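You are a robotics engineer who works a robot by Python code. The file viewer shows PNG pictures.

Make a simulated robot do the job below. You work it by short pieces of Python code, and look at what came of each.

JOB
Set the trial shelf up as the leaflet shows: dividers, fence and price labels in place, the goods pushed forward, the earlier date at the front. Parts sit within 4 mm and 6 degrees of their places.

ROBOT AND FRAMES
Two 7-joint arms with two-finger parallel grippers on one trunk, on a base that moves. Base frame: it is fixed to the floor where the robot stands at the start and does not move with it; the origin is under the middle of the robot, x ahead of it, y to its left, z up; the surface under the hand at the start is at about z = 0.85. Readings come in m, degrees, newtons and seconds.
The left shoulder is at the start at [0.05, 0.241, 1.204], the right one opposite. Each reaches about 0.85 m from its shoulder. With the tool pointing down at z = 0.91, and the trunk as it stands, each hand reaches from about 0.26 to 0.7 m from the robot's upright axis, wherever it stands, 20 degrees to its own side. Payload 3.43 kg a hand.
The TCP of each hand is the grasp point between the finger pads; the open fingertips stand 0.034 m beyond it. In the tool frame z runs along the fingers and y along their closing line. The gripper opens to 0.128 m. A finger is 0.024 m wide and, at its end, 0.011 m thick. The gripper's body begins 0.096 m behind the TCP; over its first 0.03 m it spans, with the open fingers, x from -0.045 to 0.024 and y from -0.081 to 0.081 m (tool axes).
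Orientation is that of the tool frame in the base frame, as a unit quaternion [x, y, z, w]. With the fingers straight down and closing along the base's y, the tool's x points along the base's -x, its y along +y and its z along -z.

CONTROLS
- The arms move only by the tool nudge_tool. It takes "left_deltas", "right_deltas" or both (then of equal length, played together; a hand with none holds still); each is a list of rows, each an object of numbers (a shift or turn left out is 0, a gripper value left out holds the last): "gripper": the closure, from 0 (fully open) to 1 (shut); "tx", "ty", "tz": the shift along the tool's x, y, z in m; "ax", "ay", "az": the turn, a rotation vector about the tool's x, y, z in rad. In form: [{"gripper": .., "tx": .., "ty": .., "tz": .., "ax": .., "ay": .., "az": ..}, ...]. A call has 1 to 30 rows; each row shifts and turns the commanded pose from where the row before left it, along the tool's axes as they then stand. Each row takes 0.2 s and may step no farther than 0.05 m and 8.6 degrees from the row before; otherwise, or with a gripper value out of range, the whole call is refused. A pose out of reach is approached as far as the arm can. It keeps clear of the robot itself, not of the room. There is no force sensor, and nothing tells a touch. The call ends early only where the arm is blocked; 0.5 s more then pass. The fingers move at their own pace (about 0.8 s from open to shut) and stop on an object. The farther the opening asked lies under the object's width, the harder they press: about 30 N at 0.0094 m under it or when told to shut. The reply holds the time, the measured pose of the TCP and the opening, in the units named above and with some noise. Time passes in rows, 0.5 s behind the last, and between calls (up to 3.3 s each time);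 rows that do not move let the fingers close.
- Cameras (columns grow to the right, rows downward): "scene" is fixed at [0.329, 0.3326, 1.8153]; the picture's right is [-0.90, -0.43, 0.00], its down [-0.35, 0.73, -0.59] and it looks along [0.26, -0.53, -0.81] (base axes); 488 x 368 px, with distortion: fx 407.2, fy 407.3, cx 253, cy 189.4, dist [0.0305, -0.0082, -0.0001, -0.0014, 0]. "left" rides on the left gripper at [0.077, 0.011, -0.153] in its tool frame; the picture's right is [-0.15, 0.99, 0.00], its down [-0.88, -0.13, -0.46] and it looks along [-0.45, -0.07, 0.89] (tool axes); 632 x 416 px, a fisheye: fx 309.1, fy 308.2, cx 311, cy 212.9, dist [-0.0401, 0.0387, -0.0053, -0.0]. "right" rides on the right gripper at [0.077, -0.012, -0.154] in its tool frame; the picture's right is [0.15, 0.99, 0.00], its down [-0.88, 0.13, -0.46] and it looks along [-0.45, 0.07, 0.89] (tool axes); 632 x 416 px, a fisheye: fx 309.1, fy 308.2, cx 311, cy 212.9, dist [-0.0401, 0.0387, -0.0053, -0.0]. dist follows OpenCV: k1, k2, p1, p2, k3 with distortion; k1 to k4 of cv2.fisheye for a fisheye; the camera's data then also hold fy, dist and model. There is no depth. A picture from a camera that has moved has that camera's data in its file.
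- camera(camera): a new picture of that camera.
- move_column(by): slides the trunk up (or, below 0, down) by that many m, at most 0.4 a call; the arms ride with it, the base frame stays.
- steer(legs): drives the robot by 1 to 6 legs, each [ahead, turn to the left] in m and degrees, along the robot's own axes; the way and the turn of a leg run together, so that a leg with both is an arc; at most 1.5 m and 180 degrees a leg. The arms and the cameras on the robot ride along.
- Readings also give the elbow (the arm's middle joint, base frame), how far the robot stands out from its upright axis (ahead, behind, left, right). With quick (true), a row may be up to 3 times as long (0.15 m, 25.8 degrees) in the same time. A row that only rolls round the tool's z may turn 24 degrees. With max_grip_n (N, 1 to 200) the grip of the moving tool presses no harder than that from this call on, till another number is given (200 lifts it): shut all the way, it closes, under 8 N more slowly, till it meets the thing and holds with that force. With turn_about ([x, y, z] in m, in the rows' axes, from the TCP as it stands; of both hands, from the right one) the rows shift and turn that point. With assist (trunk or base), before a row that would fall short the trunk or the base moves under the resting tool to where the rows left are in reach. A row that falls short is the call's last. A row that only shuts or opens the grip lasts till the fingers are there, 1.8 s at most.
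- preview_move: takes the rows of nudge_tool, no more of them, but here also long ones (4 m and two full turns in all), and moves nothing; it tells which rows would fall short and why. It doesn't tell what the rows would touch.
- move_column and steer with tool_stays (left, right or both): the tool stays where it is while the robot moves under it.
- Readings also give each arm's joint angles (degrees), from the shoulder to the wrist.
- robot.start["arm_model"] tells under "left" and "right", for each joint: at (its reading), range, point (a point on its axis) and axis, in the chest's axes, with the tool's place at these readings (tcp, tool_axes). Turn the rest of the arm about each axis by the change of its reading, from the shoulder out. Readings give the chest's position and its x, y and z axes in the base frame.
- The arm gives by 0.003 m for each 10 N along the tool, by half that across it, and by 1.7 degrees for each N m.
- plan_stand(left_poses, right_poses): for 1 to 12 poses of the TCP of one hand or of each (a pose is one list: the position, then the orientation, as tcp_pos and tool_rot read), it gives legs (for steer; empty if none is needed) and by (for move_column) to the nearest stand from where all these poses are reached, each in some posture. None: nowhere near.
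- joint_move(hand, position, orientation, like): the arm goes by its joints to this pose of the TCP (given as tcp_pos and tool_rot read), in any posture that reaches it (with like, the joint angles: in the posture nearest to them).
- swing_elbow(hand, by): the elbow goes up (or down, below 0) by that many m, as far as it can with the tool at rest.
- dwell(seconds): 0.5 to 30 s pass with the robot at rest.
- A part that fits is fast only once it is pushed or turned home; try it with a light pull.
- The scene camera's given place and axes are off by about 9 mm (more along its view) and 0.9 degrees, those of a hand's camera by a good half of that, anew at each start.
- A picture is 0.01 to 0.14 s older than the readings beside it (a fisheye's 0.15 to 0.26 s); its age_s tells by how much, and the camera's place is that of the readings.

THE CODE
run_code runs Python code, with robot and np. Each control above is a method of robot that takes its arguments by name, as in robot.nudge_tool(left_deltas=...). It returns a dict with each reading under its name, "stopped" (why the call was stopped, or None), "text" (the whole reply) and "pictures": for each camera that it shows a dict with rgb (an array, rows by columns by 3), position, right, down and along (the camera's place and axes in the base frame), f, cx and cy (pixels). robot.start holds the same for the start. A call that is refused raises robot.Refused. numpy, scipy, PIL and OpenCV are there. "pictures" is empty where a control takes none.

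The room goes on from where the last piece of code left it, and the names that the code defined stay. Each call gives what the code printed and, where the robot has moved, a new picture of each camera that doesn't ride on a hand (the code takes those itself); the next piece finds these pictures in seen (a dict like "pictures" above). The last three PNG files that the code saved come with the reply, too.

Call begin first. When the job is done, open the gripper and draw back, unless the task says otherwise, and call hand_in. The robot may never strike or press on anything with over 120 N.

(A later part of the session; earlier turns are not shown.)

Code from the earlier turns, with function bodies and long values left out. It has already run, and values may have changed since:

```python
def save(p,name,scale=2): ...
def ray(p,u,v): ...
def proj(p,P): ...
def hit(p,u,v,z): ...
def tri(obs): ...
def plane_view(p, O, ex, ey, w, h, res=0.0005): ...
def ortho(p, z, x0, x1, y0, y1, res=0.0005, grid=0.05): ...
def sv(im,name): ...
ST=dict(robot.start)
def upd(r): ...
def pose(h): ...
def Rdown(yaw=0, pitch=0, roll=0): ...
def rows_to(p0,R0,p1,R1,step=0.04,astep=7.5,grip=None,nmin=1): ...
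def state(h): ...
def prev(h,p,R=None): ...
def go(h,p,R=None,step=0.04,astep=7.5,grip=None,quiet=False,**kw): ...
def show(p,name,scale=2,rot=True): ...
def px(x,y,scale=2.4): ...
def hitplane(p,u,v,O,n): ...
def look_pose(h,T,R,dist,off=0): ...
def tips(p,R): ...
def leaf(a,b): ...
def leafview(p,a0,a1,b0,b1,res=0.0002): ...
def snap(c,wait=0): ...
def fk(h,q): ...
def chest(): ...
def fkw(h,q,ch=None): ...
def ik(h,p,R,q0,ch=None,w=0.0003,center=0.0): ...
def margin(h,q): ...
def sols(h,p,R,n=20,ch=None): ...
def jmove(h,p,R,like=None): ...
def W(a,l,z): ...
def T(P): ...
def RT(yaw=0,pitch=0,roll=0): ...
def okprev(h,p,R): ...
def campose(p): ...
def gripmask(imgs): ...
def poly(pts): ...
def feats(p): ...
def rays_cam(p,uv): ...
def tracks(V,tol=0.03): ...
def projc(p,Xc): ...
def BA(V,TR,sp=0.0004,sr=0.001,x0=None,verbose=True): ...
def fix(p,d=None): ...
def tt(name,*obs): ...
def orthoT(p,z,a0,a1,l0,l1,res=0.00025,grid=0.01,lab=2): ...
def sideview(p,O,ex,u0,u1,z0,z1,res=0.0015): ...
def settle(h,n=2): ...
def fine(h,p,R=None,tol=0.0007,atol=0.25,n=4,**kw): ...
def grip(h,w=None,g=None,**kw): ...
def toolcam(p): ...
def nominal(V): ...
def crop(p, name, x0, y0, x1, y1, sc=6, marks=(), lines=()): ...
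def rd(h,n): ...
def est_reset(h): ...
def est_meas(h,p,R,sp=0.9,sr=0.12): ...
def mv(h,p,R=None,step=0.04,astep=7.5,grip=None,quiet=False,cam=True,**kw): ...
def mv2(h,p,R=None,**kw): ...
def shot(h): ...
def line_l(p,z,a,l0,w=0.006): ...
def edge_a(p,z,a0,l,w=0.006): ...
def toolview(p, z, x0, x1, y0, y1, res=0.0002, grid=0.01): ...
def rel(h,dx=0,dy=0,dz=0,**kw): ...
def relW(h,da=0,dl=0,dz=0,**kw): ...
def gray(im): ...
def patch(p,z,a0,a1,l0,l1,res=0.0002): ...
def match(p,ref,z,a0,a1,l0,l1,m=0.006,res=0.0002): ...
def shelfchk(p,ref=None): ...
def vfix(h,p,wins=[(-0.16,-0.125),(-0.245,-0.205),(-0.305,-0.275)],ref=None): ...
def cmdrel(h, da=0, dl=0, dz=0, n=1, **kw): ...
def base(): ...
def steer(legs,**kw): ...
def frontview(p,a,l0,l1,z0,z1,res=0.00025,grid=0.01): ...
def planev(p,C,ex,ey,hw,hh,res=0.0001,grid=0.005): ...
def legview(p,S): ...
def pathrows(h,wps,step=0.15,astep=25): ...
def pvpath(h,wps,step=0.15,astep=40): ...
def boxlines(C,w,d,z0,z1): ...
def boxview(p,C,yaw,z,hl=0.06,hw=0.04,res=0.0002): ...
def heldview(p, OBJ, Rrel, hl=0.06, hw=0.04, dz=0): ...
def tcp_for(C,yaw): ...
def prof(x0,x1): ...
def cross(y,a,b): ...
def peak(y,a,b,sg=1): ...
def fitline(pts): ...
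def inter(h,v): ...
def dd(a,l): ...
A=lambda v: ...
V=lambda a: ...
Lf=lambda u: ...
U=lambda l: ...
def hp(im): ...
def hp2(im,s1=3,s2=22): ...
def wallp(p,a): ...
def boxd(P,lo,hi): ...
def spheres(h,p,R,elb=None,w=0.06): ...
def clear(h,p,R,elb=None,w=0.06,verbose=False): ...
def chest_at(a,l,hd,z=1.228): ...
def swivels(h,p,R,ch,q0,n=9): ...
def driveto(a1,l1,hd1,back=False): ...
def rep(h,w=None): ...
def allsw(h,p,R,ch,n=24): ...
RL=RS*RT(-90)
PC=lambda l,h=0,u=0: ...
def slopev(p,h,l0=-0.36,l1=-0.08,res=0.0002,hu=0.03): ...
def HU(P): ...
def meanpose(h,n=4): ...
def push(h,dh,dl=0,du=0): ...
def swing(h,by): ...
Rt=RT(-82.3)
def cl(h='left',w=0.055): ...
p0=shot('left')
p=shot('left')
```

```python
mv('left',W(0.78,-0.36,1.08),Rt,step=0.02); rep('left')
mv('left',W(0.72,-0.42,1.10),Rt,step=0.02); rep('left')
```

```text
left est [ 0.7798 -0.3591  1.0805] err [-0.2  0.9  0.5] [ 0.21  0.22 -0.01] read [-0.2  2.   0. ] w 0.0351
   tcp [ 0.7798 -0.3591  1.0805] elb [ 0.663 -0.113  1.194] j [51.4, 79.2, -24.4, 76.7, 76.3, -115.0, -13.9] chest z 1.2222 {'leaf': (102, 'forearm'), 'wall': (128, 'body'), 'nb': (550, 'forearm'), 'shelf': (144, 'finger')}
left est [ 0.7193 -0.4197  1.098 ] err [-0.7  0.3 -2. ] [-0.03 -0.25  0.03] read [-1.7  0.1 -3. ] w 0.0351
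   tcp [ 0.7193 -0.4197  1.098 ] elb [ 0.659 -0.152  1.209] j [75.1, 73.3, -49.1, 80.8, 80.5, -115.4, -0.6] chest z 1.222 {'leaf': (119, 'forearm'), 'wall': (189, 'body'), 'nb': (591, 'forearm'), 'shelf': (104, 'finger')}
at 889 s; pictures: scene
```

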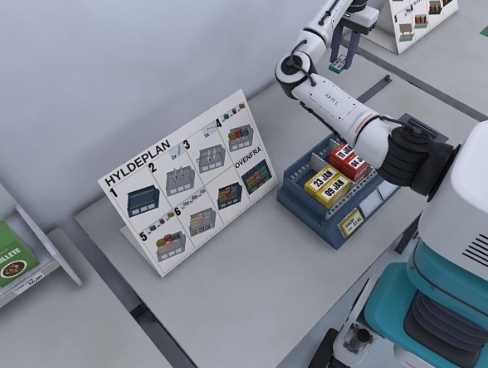

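```python
swing('left',0.05)
est_reset('left')
mv('left',W(0.62,-0.48,1.10),RT(-88),step=0.025); rep('left')
mv('left',W(0.45,-0.52,1.10),RT(-90),step=0.03); rep('left')
mv('left',W(0.30,-0.51,1.10),RT(-90),step=0.03); rep('left')
```

```text
None time_s: 890.4 left_tcp_pos: [0.5217, -0.651, 1.0984] left_tool_rot: [0.783, 0.622, 0.001, 0.001] left_grip_width: 0.0351 left_joint angles: [108.7, 76.4, -93.2, 80.7, 91.6, -105.4, 0.1] left_elbow: [0
   tcp [ 0.7193 -0.4197  1.098 ] elb [ 0.661 -0.137  1.254] j [108.7, 76.4, -93.2, 80.7, 91.6, -105.4, 0.1] chest z 1.2242 {'leaf': (143, 'forearm'), 'wall': (189, 'body'), 'nb': (590, 'forearm'), 'shelf': (104, 'finger')}
left est [ 0.6205 -0.4795  1.1   ] err [0.5 0.5 0. ] [ 0.    0.27 -0.14] read [0.8 1.1 0.1] w 0.0351
   tcp [ 0.6205 -0.4795  1.1   ] elb [ 0.649 -0.191  1.268] j [109.4, 66.4, -95.4, 87.6, 97.5, -102.6, 11.5] chest z 1.2224 {'leaf': (175, 'forearm'), 'wall': (278, 'forearm'), 'nb': (646, 'forearm'), 'shelf': (110, 'finger')}
left est [ 0.4498 -0.519   1.0994] err [-0.2  1.  -0.6] [-0.03 -0.24  0.11] read [ 0.2  1.  -0.4] w 0.0351
   tcp [ 0.4498 -0.519   1.0994] elb [ 0.611 -0.269  1.289] j [108.0, 49.1, -94.0, 97.7, 102.7, -98.2, 37.0] chest z 1.224 {'leaf': (249, 'forearm'), 'wall': (316, 'forearm'), 'nb': (728, 'forearm'), 'shelf': (142, 'finger')}
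left est [ 0.3    -0.5098  1.1001] err [0.  0.2 0.1] [0.07 0.13 0.07] read [ 1.1 -0.5 -0.1] w 0.0351
   tcp [ 0.3    -0.5098  1.1001] elb [ 0.549 -0.338  1.311] j [108.8, 31.3, -92.6, 102.1, 107.3, -93.5, 59.0] chest z 1.2234 {'leaf': (339, 'forearm'), 'wall': (378, 'forearm'), 'nb': (807, 'forearm'), 'shelf': (147, 'finger')}
at 897 s; pictures: scene
```

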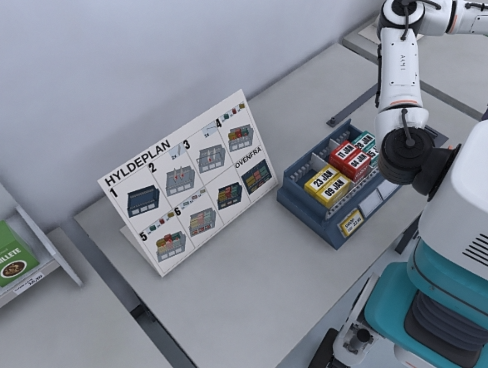

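```python
driveto(0.105,0.06,-78,back=True)
print(base()); est_reset('left'); rep('left')
wps=[(W(0.30,-0.31,1.09),RT(-90)),(PC(-0.3085,0.16),RL),(PC(-0.3085,0.075),RL),(PC(-0.3085,0.04),RL)]
print(pvpath('left',wps))
```

```text
base a,l [ 0.103  -0.1152] head -78.0 chest [ 0.1055 -0.1163  1.2234] chest head -77.86 out [0.474, 0.28, 0.443, 0.578]
base a,l [ 0.1061 -0.1145] head -90.1 chest [ 0.1054 -0.1162  1.2234] chest head -89.81 out [0.474, 0.28, 0.443, 0.578]
base a,l [0.1071 0.0587] head -89.9 chest [0.1049 0.0604 1.2233] chest head -90.0 out [0.474, 0.28, 0.443, 0.578]
base a,l [0.1063 0.0618] head -78.3 chest [0.1051 0.0613 1.2227] chest head -78.2 out [0.474, 0.28, 0.443, 0.578]
base a,l [0.1063 0.0618] head -78.3 chest [0.1051 0.0613 1.2227] chest head -78.2 out [0.474, 0.28, 0.443, 0.578]
(np.float64(0.10513454497942706), np.float64(0.06134148230984337), np.float64(-78.20249746149642))
   tcp [ 0.2971 -0.3366  1.0996] elb [ 0.544 -0.163  1.313] j [108.8, 31.2, -92.6, 102.0, 107.2, -93.5, 58.9] chest z 1.2227 {'leaf': (272, 'forearm'), 'wall': (383, 'forearm'), 'nb': (646, 'forearm'), 'shelf': (91, 'finger')}
[1, 3, 4, 5] every row is in reach
True
at 903 s; pictures: scene
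```

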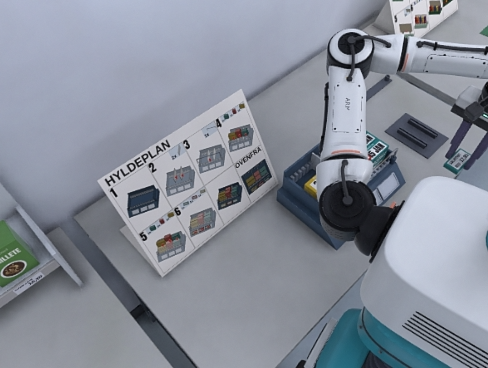

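```python
mv('left',W(0.30,-0.33,1.09),RT(-90),step=0.03)
mv('left',PC(-0.33,0.16),RL,step=0.03,astep=6); rep('left')
mv('left',PC(-0.365,0.09,-0.001),RL,step=0.03); rep('left')
p1=shot('left')
mv('left',PC(-0.308,0.065,-0.001),RL,step=0.03); rep('left')
p=shot('left'); show(p,'a.png')
sv(np.vstack([np.array(slopev(q,0.005,-0.37,-0.18,res=0.00015)) for q in (p1,p)]),'b.png')
sv(toolview(p,0.028,-0.05,0.05,-0.035,0.035),'c.png')
```

```text
left est [ 0.2997 -0.3291  1.0895] err [-0.3  0.9 -0.5] [ 0.07  0.09 -0.11] read [-1.   1.1 -0.8] w 0.0351
left est [ 0.3039 -0.3298  0.9897] err [0.2 0.2 0.9] [-0.31 -0.01 -0.18] read [ 0.4 -0.3  1.3] w 0.0351
   tcp [ 0.3039 -0.3298  0.9897] elb [ 0.38  -0.241  1.307] j [107.7, -2.7, -121.1, 93.2, 96.7, -102.2, 75.9] chest z 1.2226 {'leaf': (390, 'finger'), 'wall': (547, 'forearm'), 'nb': (756, 'forearm'), 'shelf': (41, 'finger')}
left est [ 0.3533 -0.3647  0.9372] err [ 0.9  0.3 -1.4] [0.08 0.02 0.26] read [ 1.3 -0.2 -0.9] w 0.0351
   tcp [ 0.3533 -0.3647  0.9372] elb [ 0.399 -0.242  1.276] j [102.6, 0.4, -128.2, 86.6, 90.4, -95.6, 69.3] chest z 1.2209 {'leaf': (360, 'finger'), 'wall': (528, 'forearm'), 'nb': (741, 'forearm'), 'shelf': (-1, 'finger')}
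left est [ 0.37   -0.308   0.9212] err [-0.1 -0.   0.4] [ 0.11 -0.14 -0.04] read [-0.2 -0.   0.7] w 0.0351
   tcp [ 0.37   -0.308   0.9212] elb [ 0.425 -0.238  1.281] j [102.2, 4.8, -130.0, 100.5, 88.1, -94.3, 79.8] chest z 1.2273 {'leaf': (307, 'finger'), 'wall': (502, 'forearm'), 'nb': (731, 'forearm'), 'shelf': (-1, 'finger')}
at 910 s; pictures: scene, a.png, b.png, c.png
```

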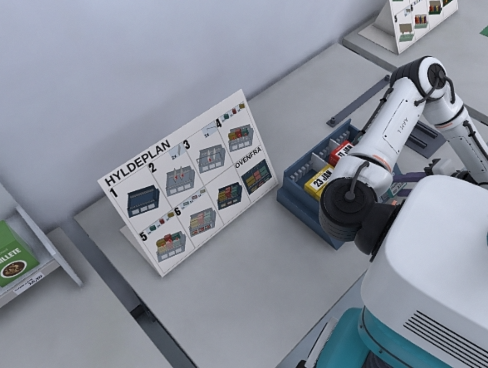

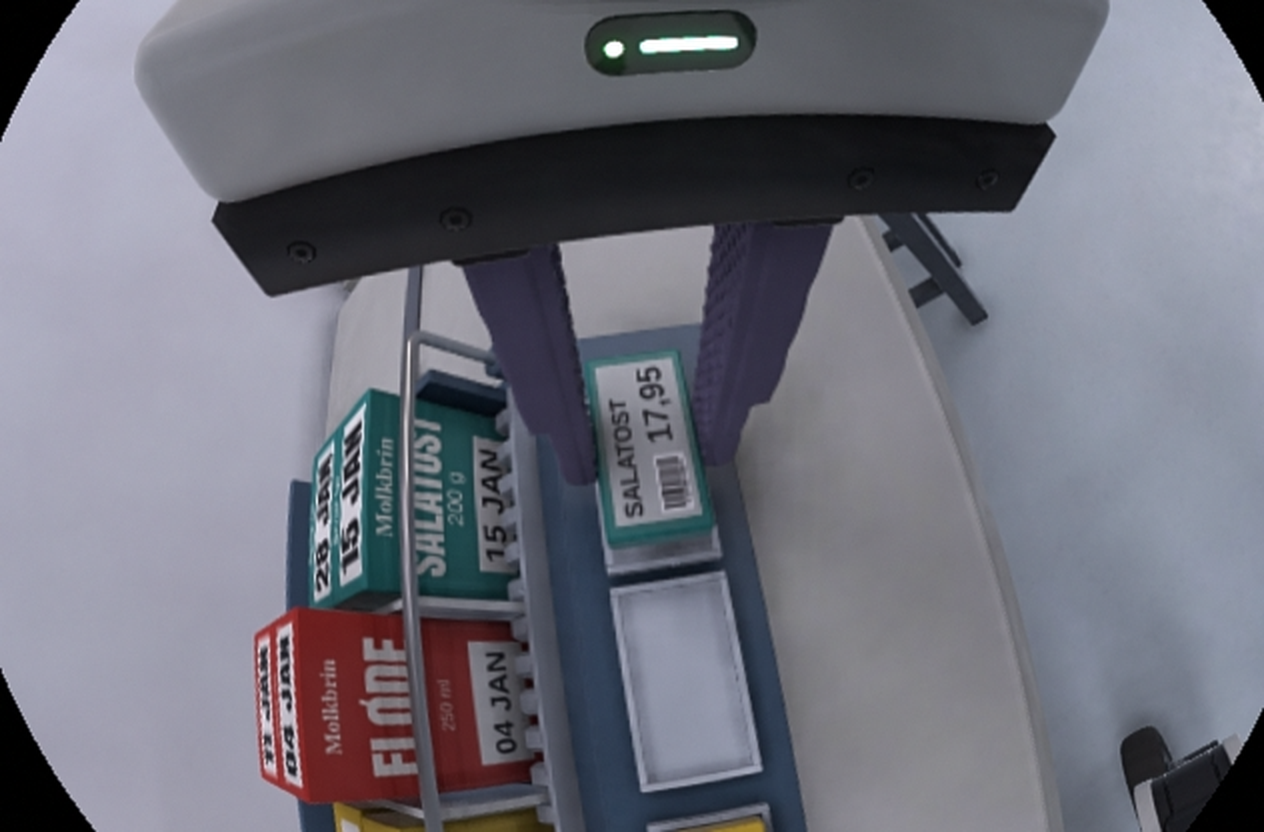

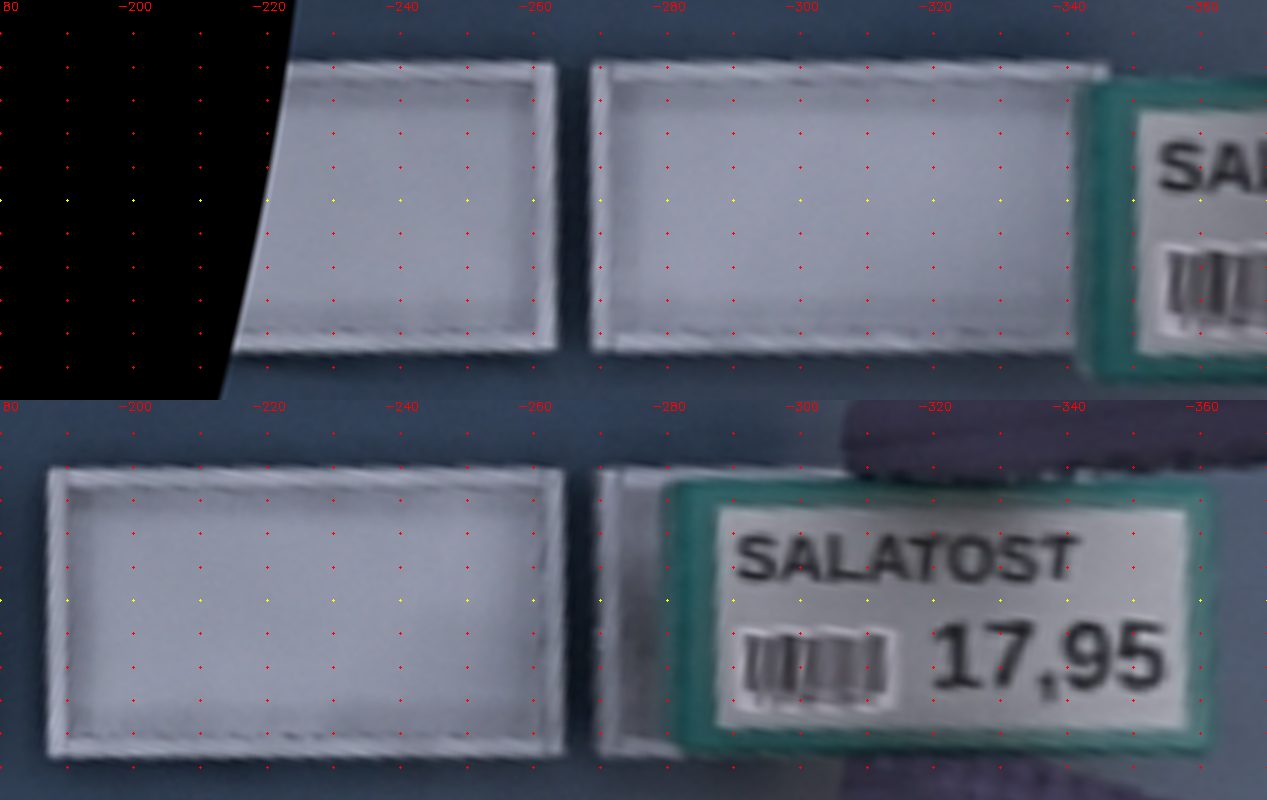

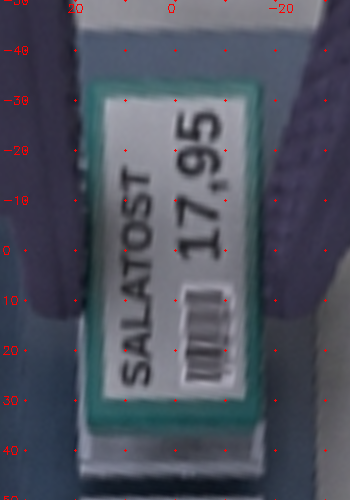

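```python
mv2('left',PC(-0.3077,0.055,-0.0014),RL)
mv2('left',PC(-0.3077,0.0485,-0.0014),RL)
print(HU(pose('left')[0]))
p=shot('left'); sv(slopev(p,0.005,-0.37,-0.25,res=0.0001),'b.png'); sv(toolview(p,0.040,-0.05,0.05,-0.03,0.03,res=0.00015),'c.png')
```

```text
left est [ 0.377  -0.3078  0.9138] err [ 0.1 -0.1  0.3] [0.01 0.08 0.01] read [-0.1 -0.9  1.3] w 0.0351
left est [ 0.3816 -0.3077  0.9086] err [ 0.  -0.  -0.3] [ 0.05 -0.09  0.02] read [-0.1  0.  -0.5] w 0.0351
[-0.3077  0.0482 -0.0018]
at 914 s; pictures: scene, b.png, c.png
```

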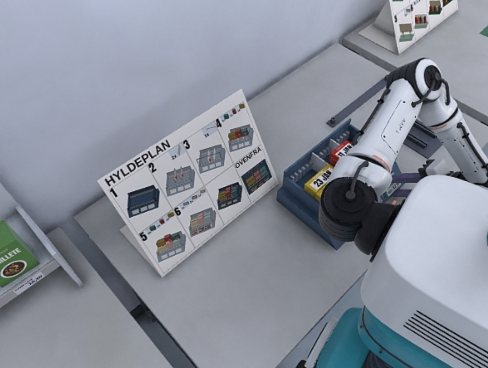

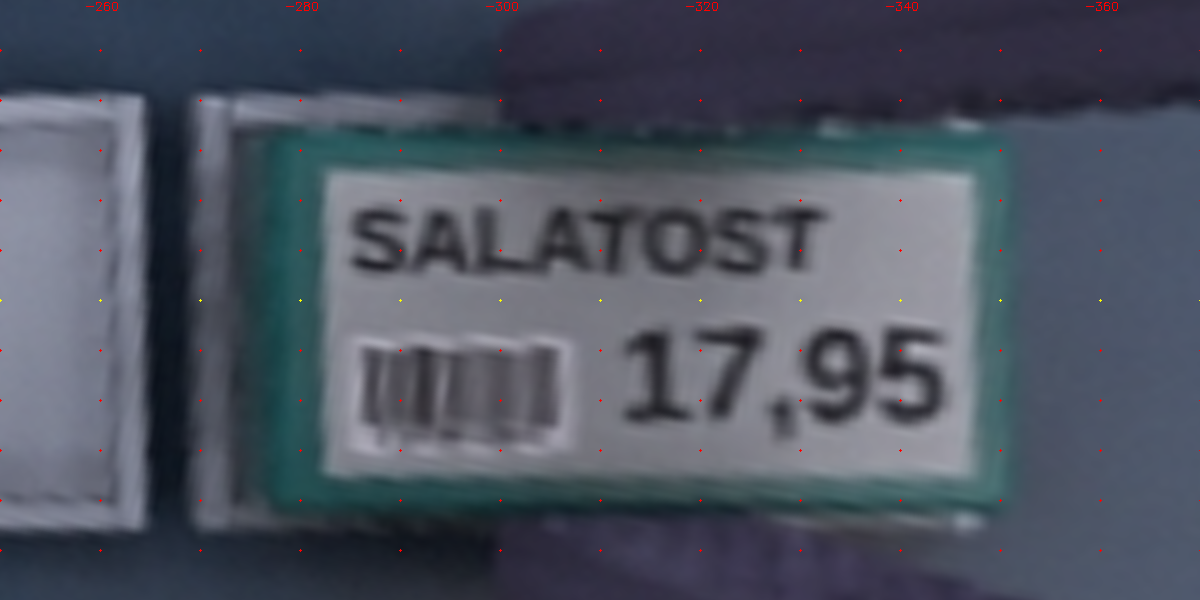

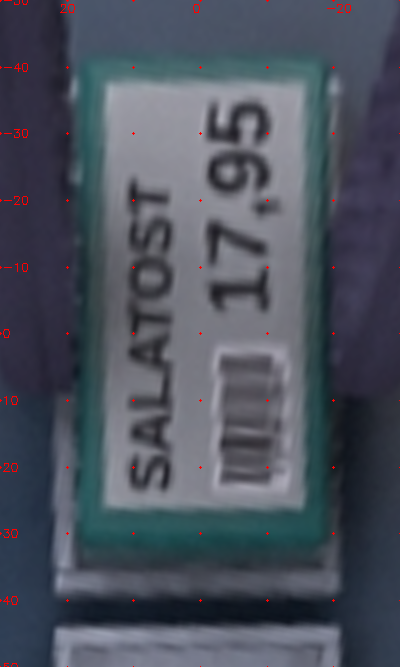

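```python
push('left',-0.002,dl=-0.0003,du=0.0002)
for i in range(5): push('left',-0.0015)
```

```text
cmd [ 0.3831 -0.308   0.9073] tcp [-0.4 -0.9  0.4] cam [-0.6 -0.6 -0.5] fk [-0.5 -1.   0.6] rot [ 0.1 -0.  -0.1] w 0.0351
   l,h,u [-0.3089  0.0468 -0.0014]
cmd [ 0.3842 -0.308   0.9063] tcp [-0.6  0.3  0. ] cam [ 0.5  0.6 -0.4] fk [-0.3 -0.4  0.8] rot [-0.  -0.3  0. ] w 0.0351
   l,h,u [-0.3077  0.0452 -0.0018]
cmd [ 0.3852 -0.308   0.9052] tcp [0.4 0.  0.1] cam [-0.9  0.8 -1.1] fk [-0.3  0.6  1.2] rot [-0.1 -0.1  0.1] w 0.0351
   l,h,u [-0.308  0.043 -0.001]
cmd [ 0.3863 -0.308   0.9042] tcp [-0.7  0.   1.1] cam [-1.9  0.8 -0.1] fk [-1.8  0.3  2.4] rot [-0.2 -0.1  0. ] w 0.0351
   l,h,u [-0.308  0.043 -0.001]
cmd [ 0.3874 -0.308   0.9031] tcp [-1.7  0.   2.2] cam [-3.   0.8  0.9] fk [-2.6  0.3  2.4] rot [-0.2 -0.1  0. ] w 0.0351
   l,h,u [-0.308  0.043 -0.001]
cmd [ 0.3884 -0.308   0.902 ] tcp [-2.9  0.   3.2] cam [-2.8 -0.1  3. ] fk [-3.4 -0.3  3.7] rot [-0.2 -0.3 -0. ] w 0.0351
   l,h,u [-0.308   0.043  -0.0012]
at 919 s; pictures: scene
```

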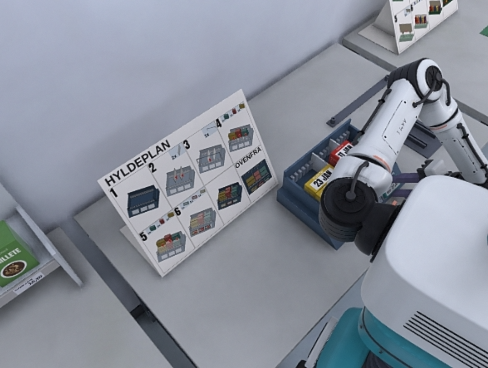

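```python
push('left',0.0042)
push('left',0.0016)
held=HU(pose('left')[0])[1]<0.0436
print('held',held)
push('left',-0.0016)
if held:
    grip('left',w=0.048)
    push('left',0.005)
    est_reset('left')
    mv('left',PC(-0.308,0.075,-0.001),RL)
    q0=shot('left')
    mv('left',PC(-0.36,0.08,-0.001),RL)
    q1=shot('left')
    mv('left',PC(-0.25,0.085,-0.001),RL)
    q2=shot('left'); show(q2,'a.png')
    sv(np.vstack([np.array(slopev(q,0.0156,-0.37,-0.25,res=0.00015)) for q in (q0,q1,q2)]),'b.png')
```

```text
cmd [ 0.3855 -0.308   0.905 ] tcp [0.2 0.  0.2] cam [ 0.2 -0.1  0.1] fk [-0.6 -0.8  0.6] rot [-0.2 -0.3 -0. ] w 0.0351
   l,h,u [-0.308   0.043  -0.0011]
cmd [ 0.3843 -0.308   0.9061] tcp [ 1.2  0.  -0.9] cam [ 1.3 -0.1 -1. ] fk [ 0.3 -0.9 -0.8] rot [-0.2 -0.3 -0. ] w 0.0351
   l,h,u [-0.308   0.043  -0.0012]
held True
cmd [ 0.3855 -0.308   0.905 ] tcp [0.1 0.  0.2] cam [ 0.2 -0.2  0.1] fk [-0.6 -0.8  0.5] rot [-0.2 -0.3 -0. ] w 0.0351
   l,h,u [-0.308   0.043  -0.0012]
grip 0.0483 
cmd [ 0.3819 -0.308   0.9085] tcp [0.7 1.3 0.5] cam [ 0.2 -0.1  0.3] fk [-1.  -0.1 -0.4] rot [-0.2 -0.3 -0. ] w 0.0483
   l,h,u [-0.3067  0.0478 -0.0006]
left est [ 0.3626 -0.3094  0.9288] err [-0.5 -1.4  0.9] [0.23 0.25 0.08] read [-1.3 -1.6  0.7] w 0.0483
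left est [ 0.3592 -0.3603  0.9314] err [-0.4 -0.3 -0. ] [-0.13  0.04  0.14] read [-1.1 -0.7 -0.7] w 0.0483
left est [ 0.3563 -0.2495  0.9333] err [ 0.3  0.5 -1.7] [-0.06  0.02 -0.29] read [ 0.9  0.1 -1.3] w 0.0483
at 928 s; pictures: scene, a.png, b.png
```

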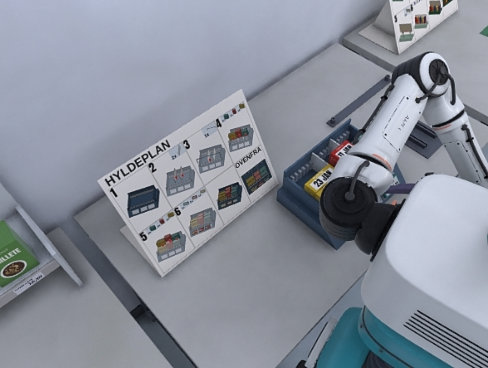

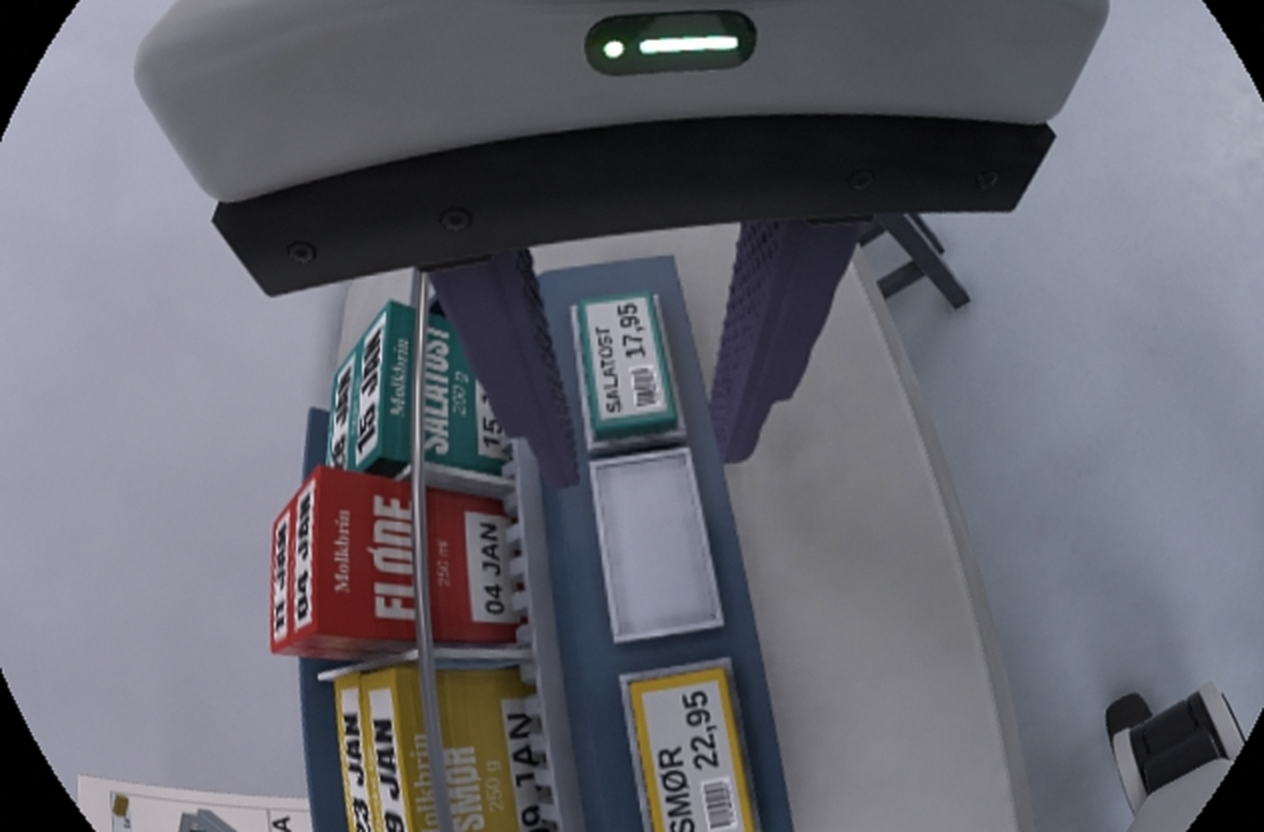

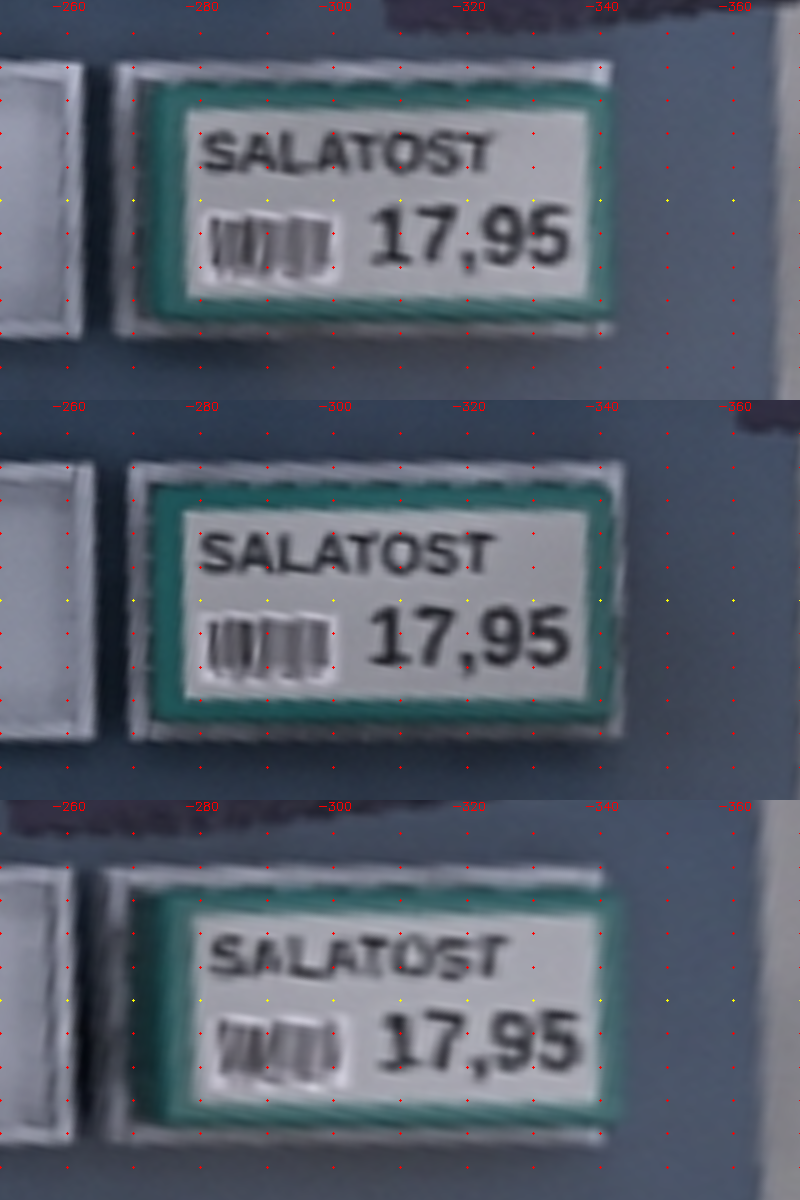

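```python
mv('left',PC(-0.28,0.16),RL,step=0.03)
Rr=RT(-90)
wps=[(W(0.31,-0.32,1.10),Rr),(W(0.52,-0.33,1.11),Rr),(W(0.72,-0.26,1.09),Rr),(W(0.81,-0.21,1.05),Rr)]
if pvpath('left',wps):
    for q,R in wps:
        mv('left',q,R,step=0.03); rep('left')
grip('left',w=0.06)
swing('left',0.06)
```

```text
left est [ 0.3036 -0.2803  0.9891] err [-0.1 -0.3  0.3] [-0.03  0.04  0.16] read [ 0.3 -0.2  0.3] w 0.0483
[2, 4, 6, 7] every row is in reach
left est [ 0.3108 -0.3206  1.0999] err [ 0.8 -0.6 -0.1] [ 0.12 -0.21 -0.01] read [ 1.5 -0.9  0.1] w 0.0483
   tcp [ 0.3108 -0.3206  1.0999] elb [ 0.555 -0.145  1.332] j [114.8, 34.2, -99.9, 106.1, 110.9, -88.8, 58.1] chest z 1.2259 {'leaf': (273, 'forearm'), 'wall': (372, 'forearm'), 'nb': (635, 'forearm'), 'shelf': (78, 'finger')}
left est [ 0.52   -0.329   1.1096] err [ 0.   1.  -0.4] [ 0.17  0.03 -0.05] read [-0.6  0.7 -0.8] w 0.0483
   tcp [ 0.52   -0.329   1.1096] elb [ 0.628 -0.058  1.301] j [115.1, 57.3, -102.4, 95.2, 104.3, -97.7, 25.5] chest z 1.2273 {'leaf': (197, 'forearm'), 'wall': (299, 'forearm'), 'nb': (537, 'forearm'), 'shelf': (75, 'finger')}
left est [ 0.7189 -0.2597  1.0908] err [-1.1  0.3  0.8] [-0.22  0.08 -0.17] read [-0.8  0.2 -0.3] w 0.0483
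   tcp [ 0.7189 -0.2597  1.0908] elb [0.656 0.028 1.268] j [113.4, 74.9, -102.0, 79.0, 93.9, -101.3, -8.0] chest z 1.2291 {'leaf': (137, 'cam'), 'wall': (192, 'body'), 'nb': (445, 'forearm'), 'shelf': (91, 'finger')}
left est [ 0.8101 -0.2095  1.0492] err [ 0.1  0.5 -0.8] [ 0.04 -0.08  0.31] read [-0.2 -0.3 -0.5] w 0.0483
   tcp [ 0.8101 -0.2095  1.0492] elb [0.66  0.046 1.254] j [112.7, 78.8, -107.6, 65.1, 91.8, -96.1, -25.7] chest z 1.2283 {'leaf': (73, 'cam'), 'wall': (101, 'body'), 'nb': (422, 'forearm'), 'shelf': (163, 'finger')}
grip 0.0602 
None time_s: 940.7 left_tcp_pos: [0.6815, -0.4852, 1.0495] left_tool_rot: [0.822, 0.569, 0.001, 0.0] left_grip_width: 0.0602 left_joint angles: [139.6, 73.9, -146.6, 65.1, 104.4, -88.0, -26.9] left_elbow: 
   tcp [ 0.8101 -0.2095  1.0492] elb [0.654 0.045 1.291] j [139.6, 73.9, -146.6, 65.1, 104.4, -88.0, -26.9] chest z 1.2283 {'leaf': (73, 'cam'), 'wall': (101, 'body'), 'nb': (434, 'forearm'), 'shelf': (157, 'finger')}
at 941 s; pictures: scene
```

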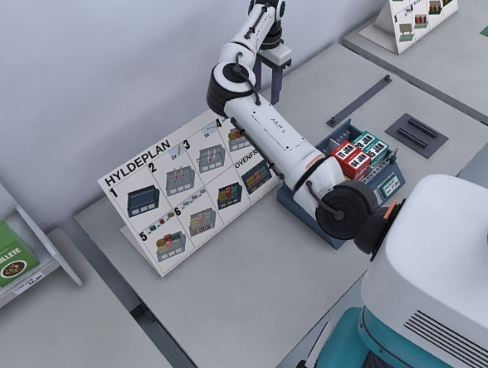

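```python
swing('left',-0.04)
est_reset('left')
wps=[(W(0.74,-0.21,1.11),Rr),(W(0.66,-0.12,1.12),Rr),(W(0.66,-0.02,1.12),Rr)]
if pvpath('left',wps):
    for q,R in wps:
        mv('left',q,R,step=0.03); rep('left')
    swing('left',0.08)
    swing('left',0.08)
```

```text
None time_s: 941.9 left_tcp_pos: [0.6816, -0.4852, 1.0488] left_tool_rot: [0.822, 0.569, 0.002, -0.001] left_grip_width: 0.0602 left_joint angles: [118.4, 78.3, -114.8, 65.0, 93.6, -95.3, -25.8] left_elbow
   tcp [ 0.8101 -0.2095  1.0492] elb [0.658 0.047 1.259] j [118.4, 78.3, -114.8, 65.0, 93.6, -95.3, -25.8] chest z 1.2258 {'leaf': (73, 'cam'), 'wall': (101, 'body'), 'nb': (423, 'forearm'), 'shelf': (157, 'finger')}
[1, 2, 3] every row is in reach
left est [ 0.7407 -0.2095  1.1112] err [0.7 0.5 1.2] [ 0.02 -0.09 -0.13] read [1.4 1.1 0.8] w 0.0602
   tcp [ 0.7407 -0.2095  1.1112] elb [0.662 0.067 1.259] j [125.2, 81.2, -108.6, 81.3, 92.6, -106.9, -12.3] chest z 1.2258 {'leaf': (92, 'finger'), 'wall': (170, 'body'), 'nb': (405, 'forearm'), 'shelf': (116, 'finger')}
left est [ 0.6593 -0.1219  1.1218] err [-0.7 -1.9  1.8] [-0.05  0.24 -0.12] read [ 0.  -1.9  2.2] w 0.0602
   tcp [ 0.6593 -0.1219  1.1218] elb [0.647 0.148 1.226] j [110.1, 98.5, -83.6, 110.6, 97.2, -115.4, 1.6] chest z 1.2332 {'leaf': (69, 'finger'), 'wall': (251, 'body'), 'nb': (319, 'forearm'), 'shelf': (87, 'finger')}
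left est [ 0.6608 -0.0195  1.1184] err [ 0.8  0.5 -1.6] [-0.1   0.26 -0.11] read [ 1.   0.9 -1.9] w 0.0602
   tcp [ 0.6608 -0.0195  1.1184] elb [0.589 0.256 1.258] j [83.2, 121.0, -61.0, 118.9, 105.2, -108.2, -10.6] chest z 1.2267 {'leaf': (66, 'finger'), 'wall': (250, 'body'), 'nb': (230, 'forearm'), 'shelf': (89, 'finger')}
None time_s: 949.3 left_tcp_pos: [0.6105, -0.2536, 1.1181] left_tool_rot: [0.824, 0.566, -0.003, -0.001] left_grip_width: 0.0602 left_joint angles: [61.1, 129.4, -52.4, 118.9, 112.9, -93.4, -15.7] left_elb
   tcp [ 0.6608 -0.0195  1.1184] elb [0.563 0.261 1.325] j [61.1, 129.4, -52.4, 118.9, 112.9, -93.4, -15.7] chest z 1.227 {'leaf': (66, 'finger'), 'wall': (250, 'body'), 'nb': (242, 'forearm'), 'shelf': (89, 'finger')}
None time_s: 950.5 left_tcp_pos: [0.6109, -0.2541, 1.1172] left_tool_rot: [0.824, 0.566, -0.003, -0.001] left_grip_width: 0.0602 left_joint angles: [41.9, 140.7, -49.7, 118.8, 123.8, -77.5, -24.5] left_elb
   tcp [ 0.6608 -0.0195  1.1184] elb [0.528 0.243 1.411] j [41.9, 140.7, -49.7, 118.8, 123.8, -77.5, -24.5] chest z 1.2263 {'leaf': (66, 'finger'), 'wall': (250, 'body'), 'nb': (301, 'forearm'), 'shelf': (89, 'finger')}
at 951 s; pictures: scene
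```

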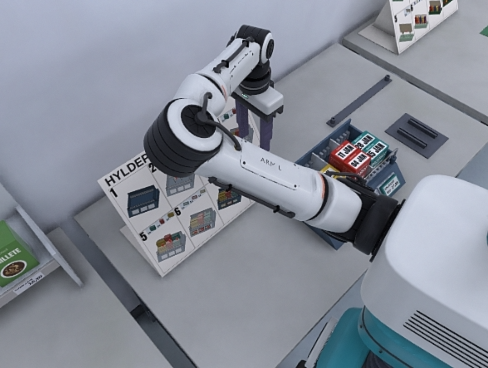

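```python
est_reset('left')
wps=[(W(0.72,0.02,1.185),Rr),(W(0.80,0.05,1.185),Rr),(W(0.885,0.07,1.18),Rr),(W(0.889,0.075,1.10),Rr)]
if pvpath('left',wps):
    for q,R in wps:
        mv('left',q,R,step=0.025); rep('left')
p=shot('left'); show(p,'a.png'); sv(boxview(p,(0.905,0.080),87,0.862,hl=0.05,hw=0.045),'b.png')
```

```text
[1, 2, 3, 4] every row is in reach
left est [0.719  0.0171 1.1885] err [-1.  -2.9  3.5] [-0.01 -0.08 -0.14] read [-0.9 -3.3  4.1] w 0.0602
   tcp [0.719  0.0171 1.1885] elb [0.544 0.253 1.372] j [50.0, 135.2, -44.5, 100.8, 119.6, -98.1, -33.1] chest z 1.2262 {'leaf': (52, 'finger'), 'wall': (192, 'body'), 'nb': (271, 'forearm'), 'shelf': (179, 'finger')}
left est [0.799  0.052  1.1837] err [-1.   2.  -1.3] [ 0.23 -0.22  0.28] read [-1.5  3.1 -0.9] w 0.0602
   tcp [0.799  0.052  1.1837] elb [0.57  0.239 1.36 ] j [48.1, 129.1, -47.9, 81.9, 113.7, -100.1, -47.0] chest z 1.2262 {'leaf': (50, 'finger'), 'wall': (112, 'body'), 'nb': (271, 'forearm'), 'shelf': (231, 'finger')}
left est [0.8849 0.0704 1.1806] err [-0.1  0.4  0.6] [-0.24  0.07 -0.09] read [1.1 1.1 0.4] w 0.0602
   tcp [0.8849 0.0704 1.1806] elb [0.617 0.18  1.34 ] j [35.6, 116.8, -38.2, 51.4, 107.1, -103.5, -64.6] chest z 1.2262 {'leaf': (54, 'finger'), 'wall': (26, 'body'), 'nb': (311, 'forearm'), 'shelf': (298, 'finger')}
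left est [0.8887 0.0753 1.0997] err [-0.3  0.3 -0.3] [-0.    0.04 -0.08] read [-0.1  0.9 -0.7] w 0.0602
   tcp [0.8887 0.0753 1.0997] elb [0.614 0.198 1.316] j [47.3, 115.7, -57.7, 59.5, 108.5, -92.5, -62.5] chest z 1.2269 {'leaf': (43, 'finger'), 'wall': (22, 'body'), 'nb': (289, 'forearm'), 'shelf': (273, 'finger')}
at 958 s; pictures: scene, a.png, b.png
```

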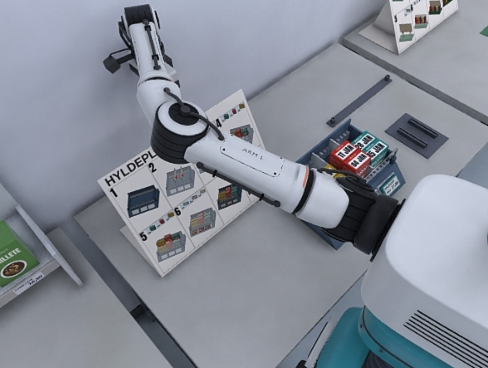

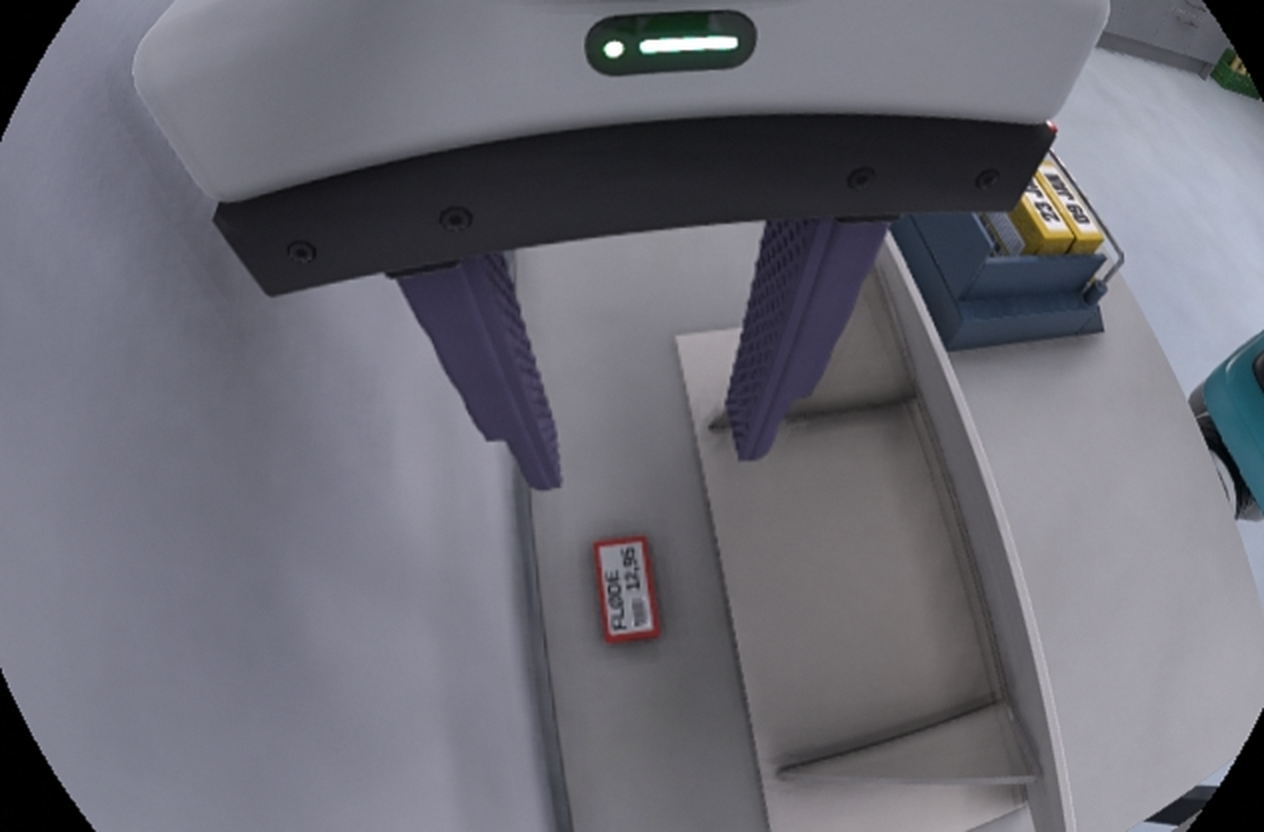

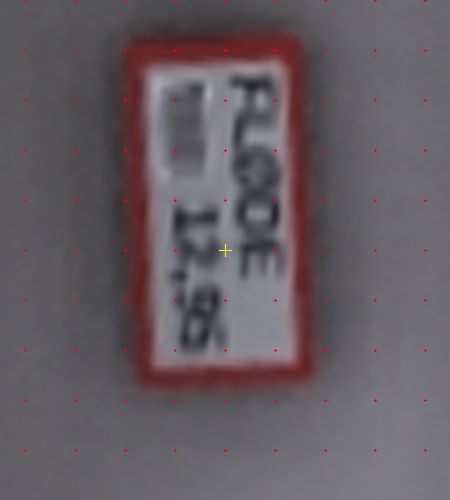

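```python
Rr=RT(-91)
swing('left',0.05)
swing('left',0.035)
est_reset('left')
for z in (1.04,0.99,0.96):
    mv('left',W(0.894,0.086,z),Rr,step=0.02); rep('left')
    if cl(w=0.06)['leaf'][0]<14: break
p=shot('left'); sv(boxview(p,(0.9045,0.087),89,0.862,hl=0.05,hw=0.045),'b.png')
```

```text
None time_s: 959.1 left_tcp_pos: [0.8574, -0.2464, 1.0992] left_tool_rot: [0.824, 0.566, -0.001, 0.0] left_grip_width: 0.0602 left_joint angles: [26.9, 121.6, -60.1, 59.4, 128.9, -82.3, -68.1] left_elbow: 
   tcp [0.8887 0.0753 1.0997] elb [0.609 0.176 1.364] j [26.9, 121.6, -60.1, 59.4, 128.9, -82.3, -68.1] chest z 1.2265 {'leaf': (43, 'finger'), 'wall': (22, 'body'), 'nb': (323, 'forearm'), 'shelf': (273, 'finger')}
None time_s: 960.3 left_tcp_pos: [0.8577, -0.2462, 1.0993] left_tool_rot: [0.825, 0.565, 0.0, 0.0] left_grip_width: 0.0602 left_joint angles: [9.6, 126.7, -65.4, 59.4, 150.3, -75.0, -76.9] left_elbow: [0.6
   tcp [0.8887 0.0753 1.0997] elb [0.599 0.133 1.398] j [9.6, 126.7, -65.4, 59.4, 150.3, -75.0, -76.9] chest z 1.2272 {'leaf': (43, 'finger'), 'wall': (22, 'body'), 'nb': (327, 'cam'), 'shelf': (273, 'finger')}
left est [0.8955 0.0863 1.0406] err [1.5 0.3 0.6] [ 0.06 -0.11  0.29] read [ 1.8 -0.1  1. ] w 0.0602
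   tcp [0.8955 0.0863 1.0406] elb [0.612 0.161 1.356] j [22.0, 119.5, -69.0, 60.8, 137.5, -71.4, -72.9] chest z 1.2295 {'leaf': (35, 'body'), 'wall': (15, 'body'), 'nb': (305, 'cam'), 'shelf': (275, 'finger')}
left est [0.894  0.0861 0.9896] err [-0.   0.1 -0.4] [ 0.13 -0.08 -0.09] read [ 0.6 -0.6 -0.1] w 0.0602
   tcp [0.894  0.0861 0.9896] elb [0.624 0.162 1.339] j [24.5, 115.4, -73.9, 62.3, 136.4, -65.4, -72.5] chest z 1.2295 {'leaf': (29, 'body'), 'wall': (17, 'body'), 'nb': (282, 'cam'), 'shelf': (260, 'body')}
left est [0.8937 0.0854 0.9598] err [-0.3 -0.6 -0.2] [ 0.11 -0.   -0.07] read [-0.7 -1.  -0.5] w 0.0602
   tcp [0.8937 0.0854 0.9598] elb [0.629 0.158 1.321] j [25.4, 112.3, -76.5, 61.5, 136.1, -62.5, -72.5] chest z 1.2295 {'leaf': (28, 'body'), 'wall': (17, 'body'), 'nb': (272, 'cam'), 'shelf': (251, 'body')}
at 965 s; pictures: scene, b.png
```

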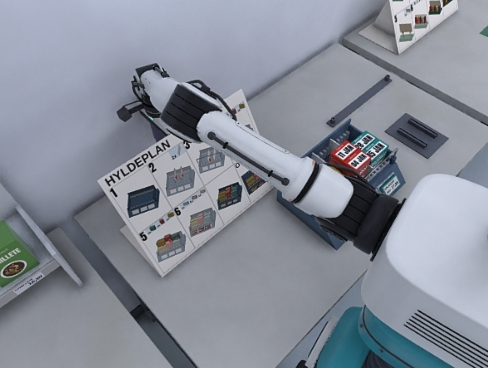

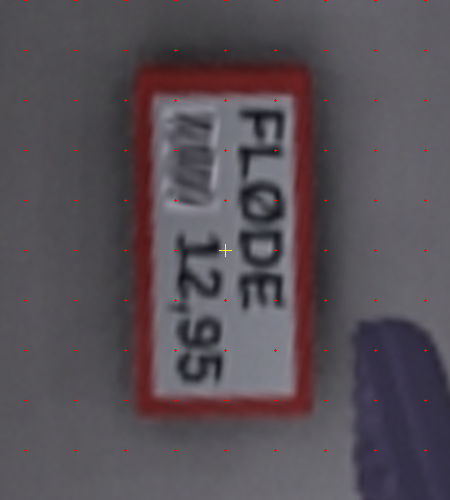

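```python
swing('left',0.015)
for z in (0.935,0.918,0.905):
    mv('left',W(0.898,0.0878,z),Rr,step=0.01); rep('left')
    if cl(w=0.06)['leaf'][0]<16: break
p=shot('left'); sv(boxview(p,(0.9043,0.0878),89,0.862,hl=0.05,hw=0.045),'b.png')
```

```text
None time_s: 965.7 left_tcp_pos: [0.8652, -0.2394, 0.9604] left_tool_rot: [0.829, 0.559, -0.004, 0.0] left_grip_width: 0.0602 left_joint angles: [13.3, 113.7, -73.7, 60.9, 147.5, -60.1, -77.8] left_elbow: 
   tcp [0.8937 0.0854 0.9598] elb [0.636 0.143 1.334] j [13.3, 113.7, -73.7, 60.9, 147.5, -60.1, -77.8] chest z 1.2272 {'leaf': (28, 'body'), 'wall': (17, 'body'), 'nb': (272, 'cam'), 'shelf': (251, 'body')}
left est [0.8976 0.0876 0.9353] err [-0.4 -0.2  0.3] [-0.11  0.15 -0.06] read [-1.8 -0.8  1.4] w 0.0602
   tcp [0.8976 0.0876 0.9353] elb [0.641 0.141 1.314] j [16.5, 110.1, -75.8, 58.9, 145.0, -59.0, -77.3] chest z 1.2288 {'leaf': (43, 'body'), 'wall': (13, 'body'), 'nb': (262, 'cam'), 'shelf': (252, 'body')}
left est [0.8978 0.0878 0.9186] err [-0.2  0.   0.6] [ 0.02 -0.01  0.19] read [0.5 0.3 0.9] w 0.0602
   tcp [0.8978 0.0878 0.9186] elb [0.642 0.139 1.304] j [16.5, 108.2, -76.7, 58.5, 144.6, -57.1, -76.5] chest z 1.2288 {'leaf': (40, 'forearm'), 'wall': (13, 'body'), 'nb': (259, 'cam'), 'shelf': (250, 'body')}
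left est [0.8978 0.0876 0.9048] err [-0.2 -0.2 -0.2] [ 0.03 -0.   -0.02] read [-0.3 -0.5 -0.7] w 0.0602
   tcp [0.8978 0.0876 0.9048] elb [0.646 0.139 1.293] j [16.8, 106.4, -77.4, 57.6, 144.3, -56.0, -77.0] chest z 1.2288 {'leaf': (28, 'forearm'), 'wall': (13, 'body'), 'nb': (257, 'cam'), 'shelf': (250, 'body')}
at 970 s; pictures: scene, b.png
```

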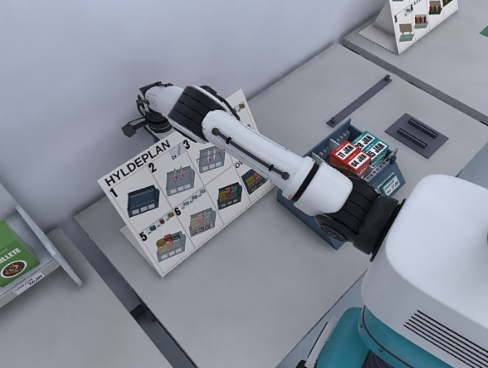

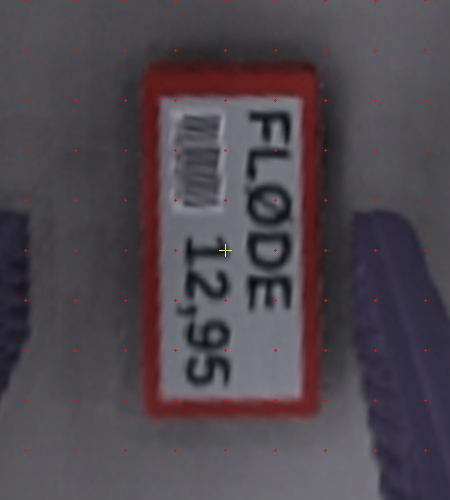

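```python
mv('left',W(0.899,0.088,0.897),Rr,step=0.01); rep('left')
mv('left',W(0.899,0.088,0.8905),Rr,step=0.01); rep('left')
grip('left',w=0.05); grip('left',w=0.042)
grip('left',g=1.0,max_grip_n=15)
p0=shot('left')
mv('left',W(0.896,0.088,0.92),Rr,step=0.01); rep('left')
p=shot('left'); show(p,'a.png')
sv(np.hstack([np.array(toolview(q,0.0285,-0.05,0.05,-0.035,0.035)) for q in (p0,p)]),'b.png')
```

```text
left est [0.8992 0.0879 0.8967] err [ 0.2 -0.1 -0.3] [ 0.05 -0.03 -0.03] read [ 1.1 -0.2 -1.9] w 0.0602
   tcp [0.8992 0.0879 0.8967] elb [0.642 0.135 1.289] j [17.0, 104.9, -77.9, 56.2, 144.4, -55.7, -77.4] chest z 1.2288 {'leaf': (22, 'forearm'), 'wall': (11, 'body'), 'nb': (256, 'cam'), 'shelf': (251, 'body')}
left est [0.8986 0.0881 0.8906] err [-0.4  0.1  0.1] [ 0.02 -0.01 -0.02] read [-1.  -0.2  0.7] w 0.0602
   tcp [0.8986 0.0881 0.8906] elb [0.646 0.137 1.284] j [17.1, 104.4, -78.5, 56.1, 144.7, -55.1, -77.6] chest z 1.2288 {'leaf': (18, 'forearm'), 'wall': (12, 'body'), 'nb': (255, 'cam'), 'shelf': (251, 'body')}
grip 0.0506 
grip 0.0425 
grip 0.0352 
left est [0.8957 0.0877 0.9199] err [-0.3 -0.3 -0.1] [-0.17 -0.06 -0.03] read [-0.4 -0.8  0.7] w 0.0352
   tcp [0.8957 0.0877 0.9199] elb [0.643 0.146 1.308] j [17.9, 108.8, -77.7, 59.7, 144.3, -56.4, -76.8] chest z 1.2288 {'leaf': (40, 'forearm'), 'wall': (15, 'body'), 'nb': (259, 'cam'), 'shelf': (248, 'body')}
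at 976 s; pictures: scene, a.png, b.png
```

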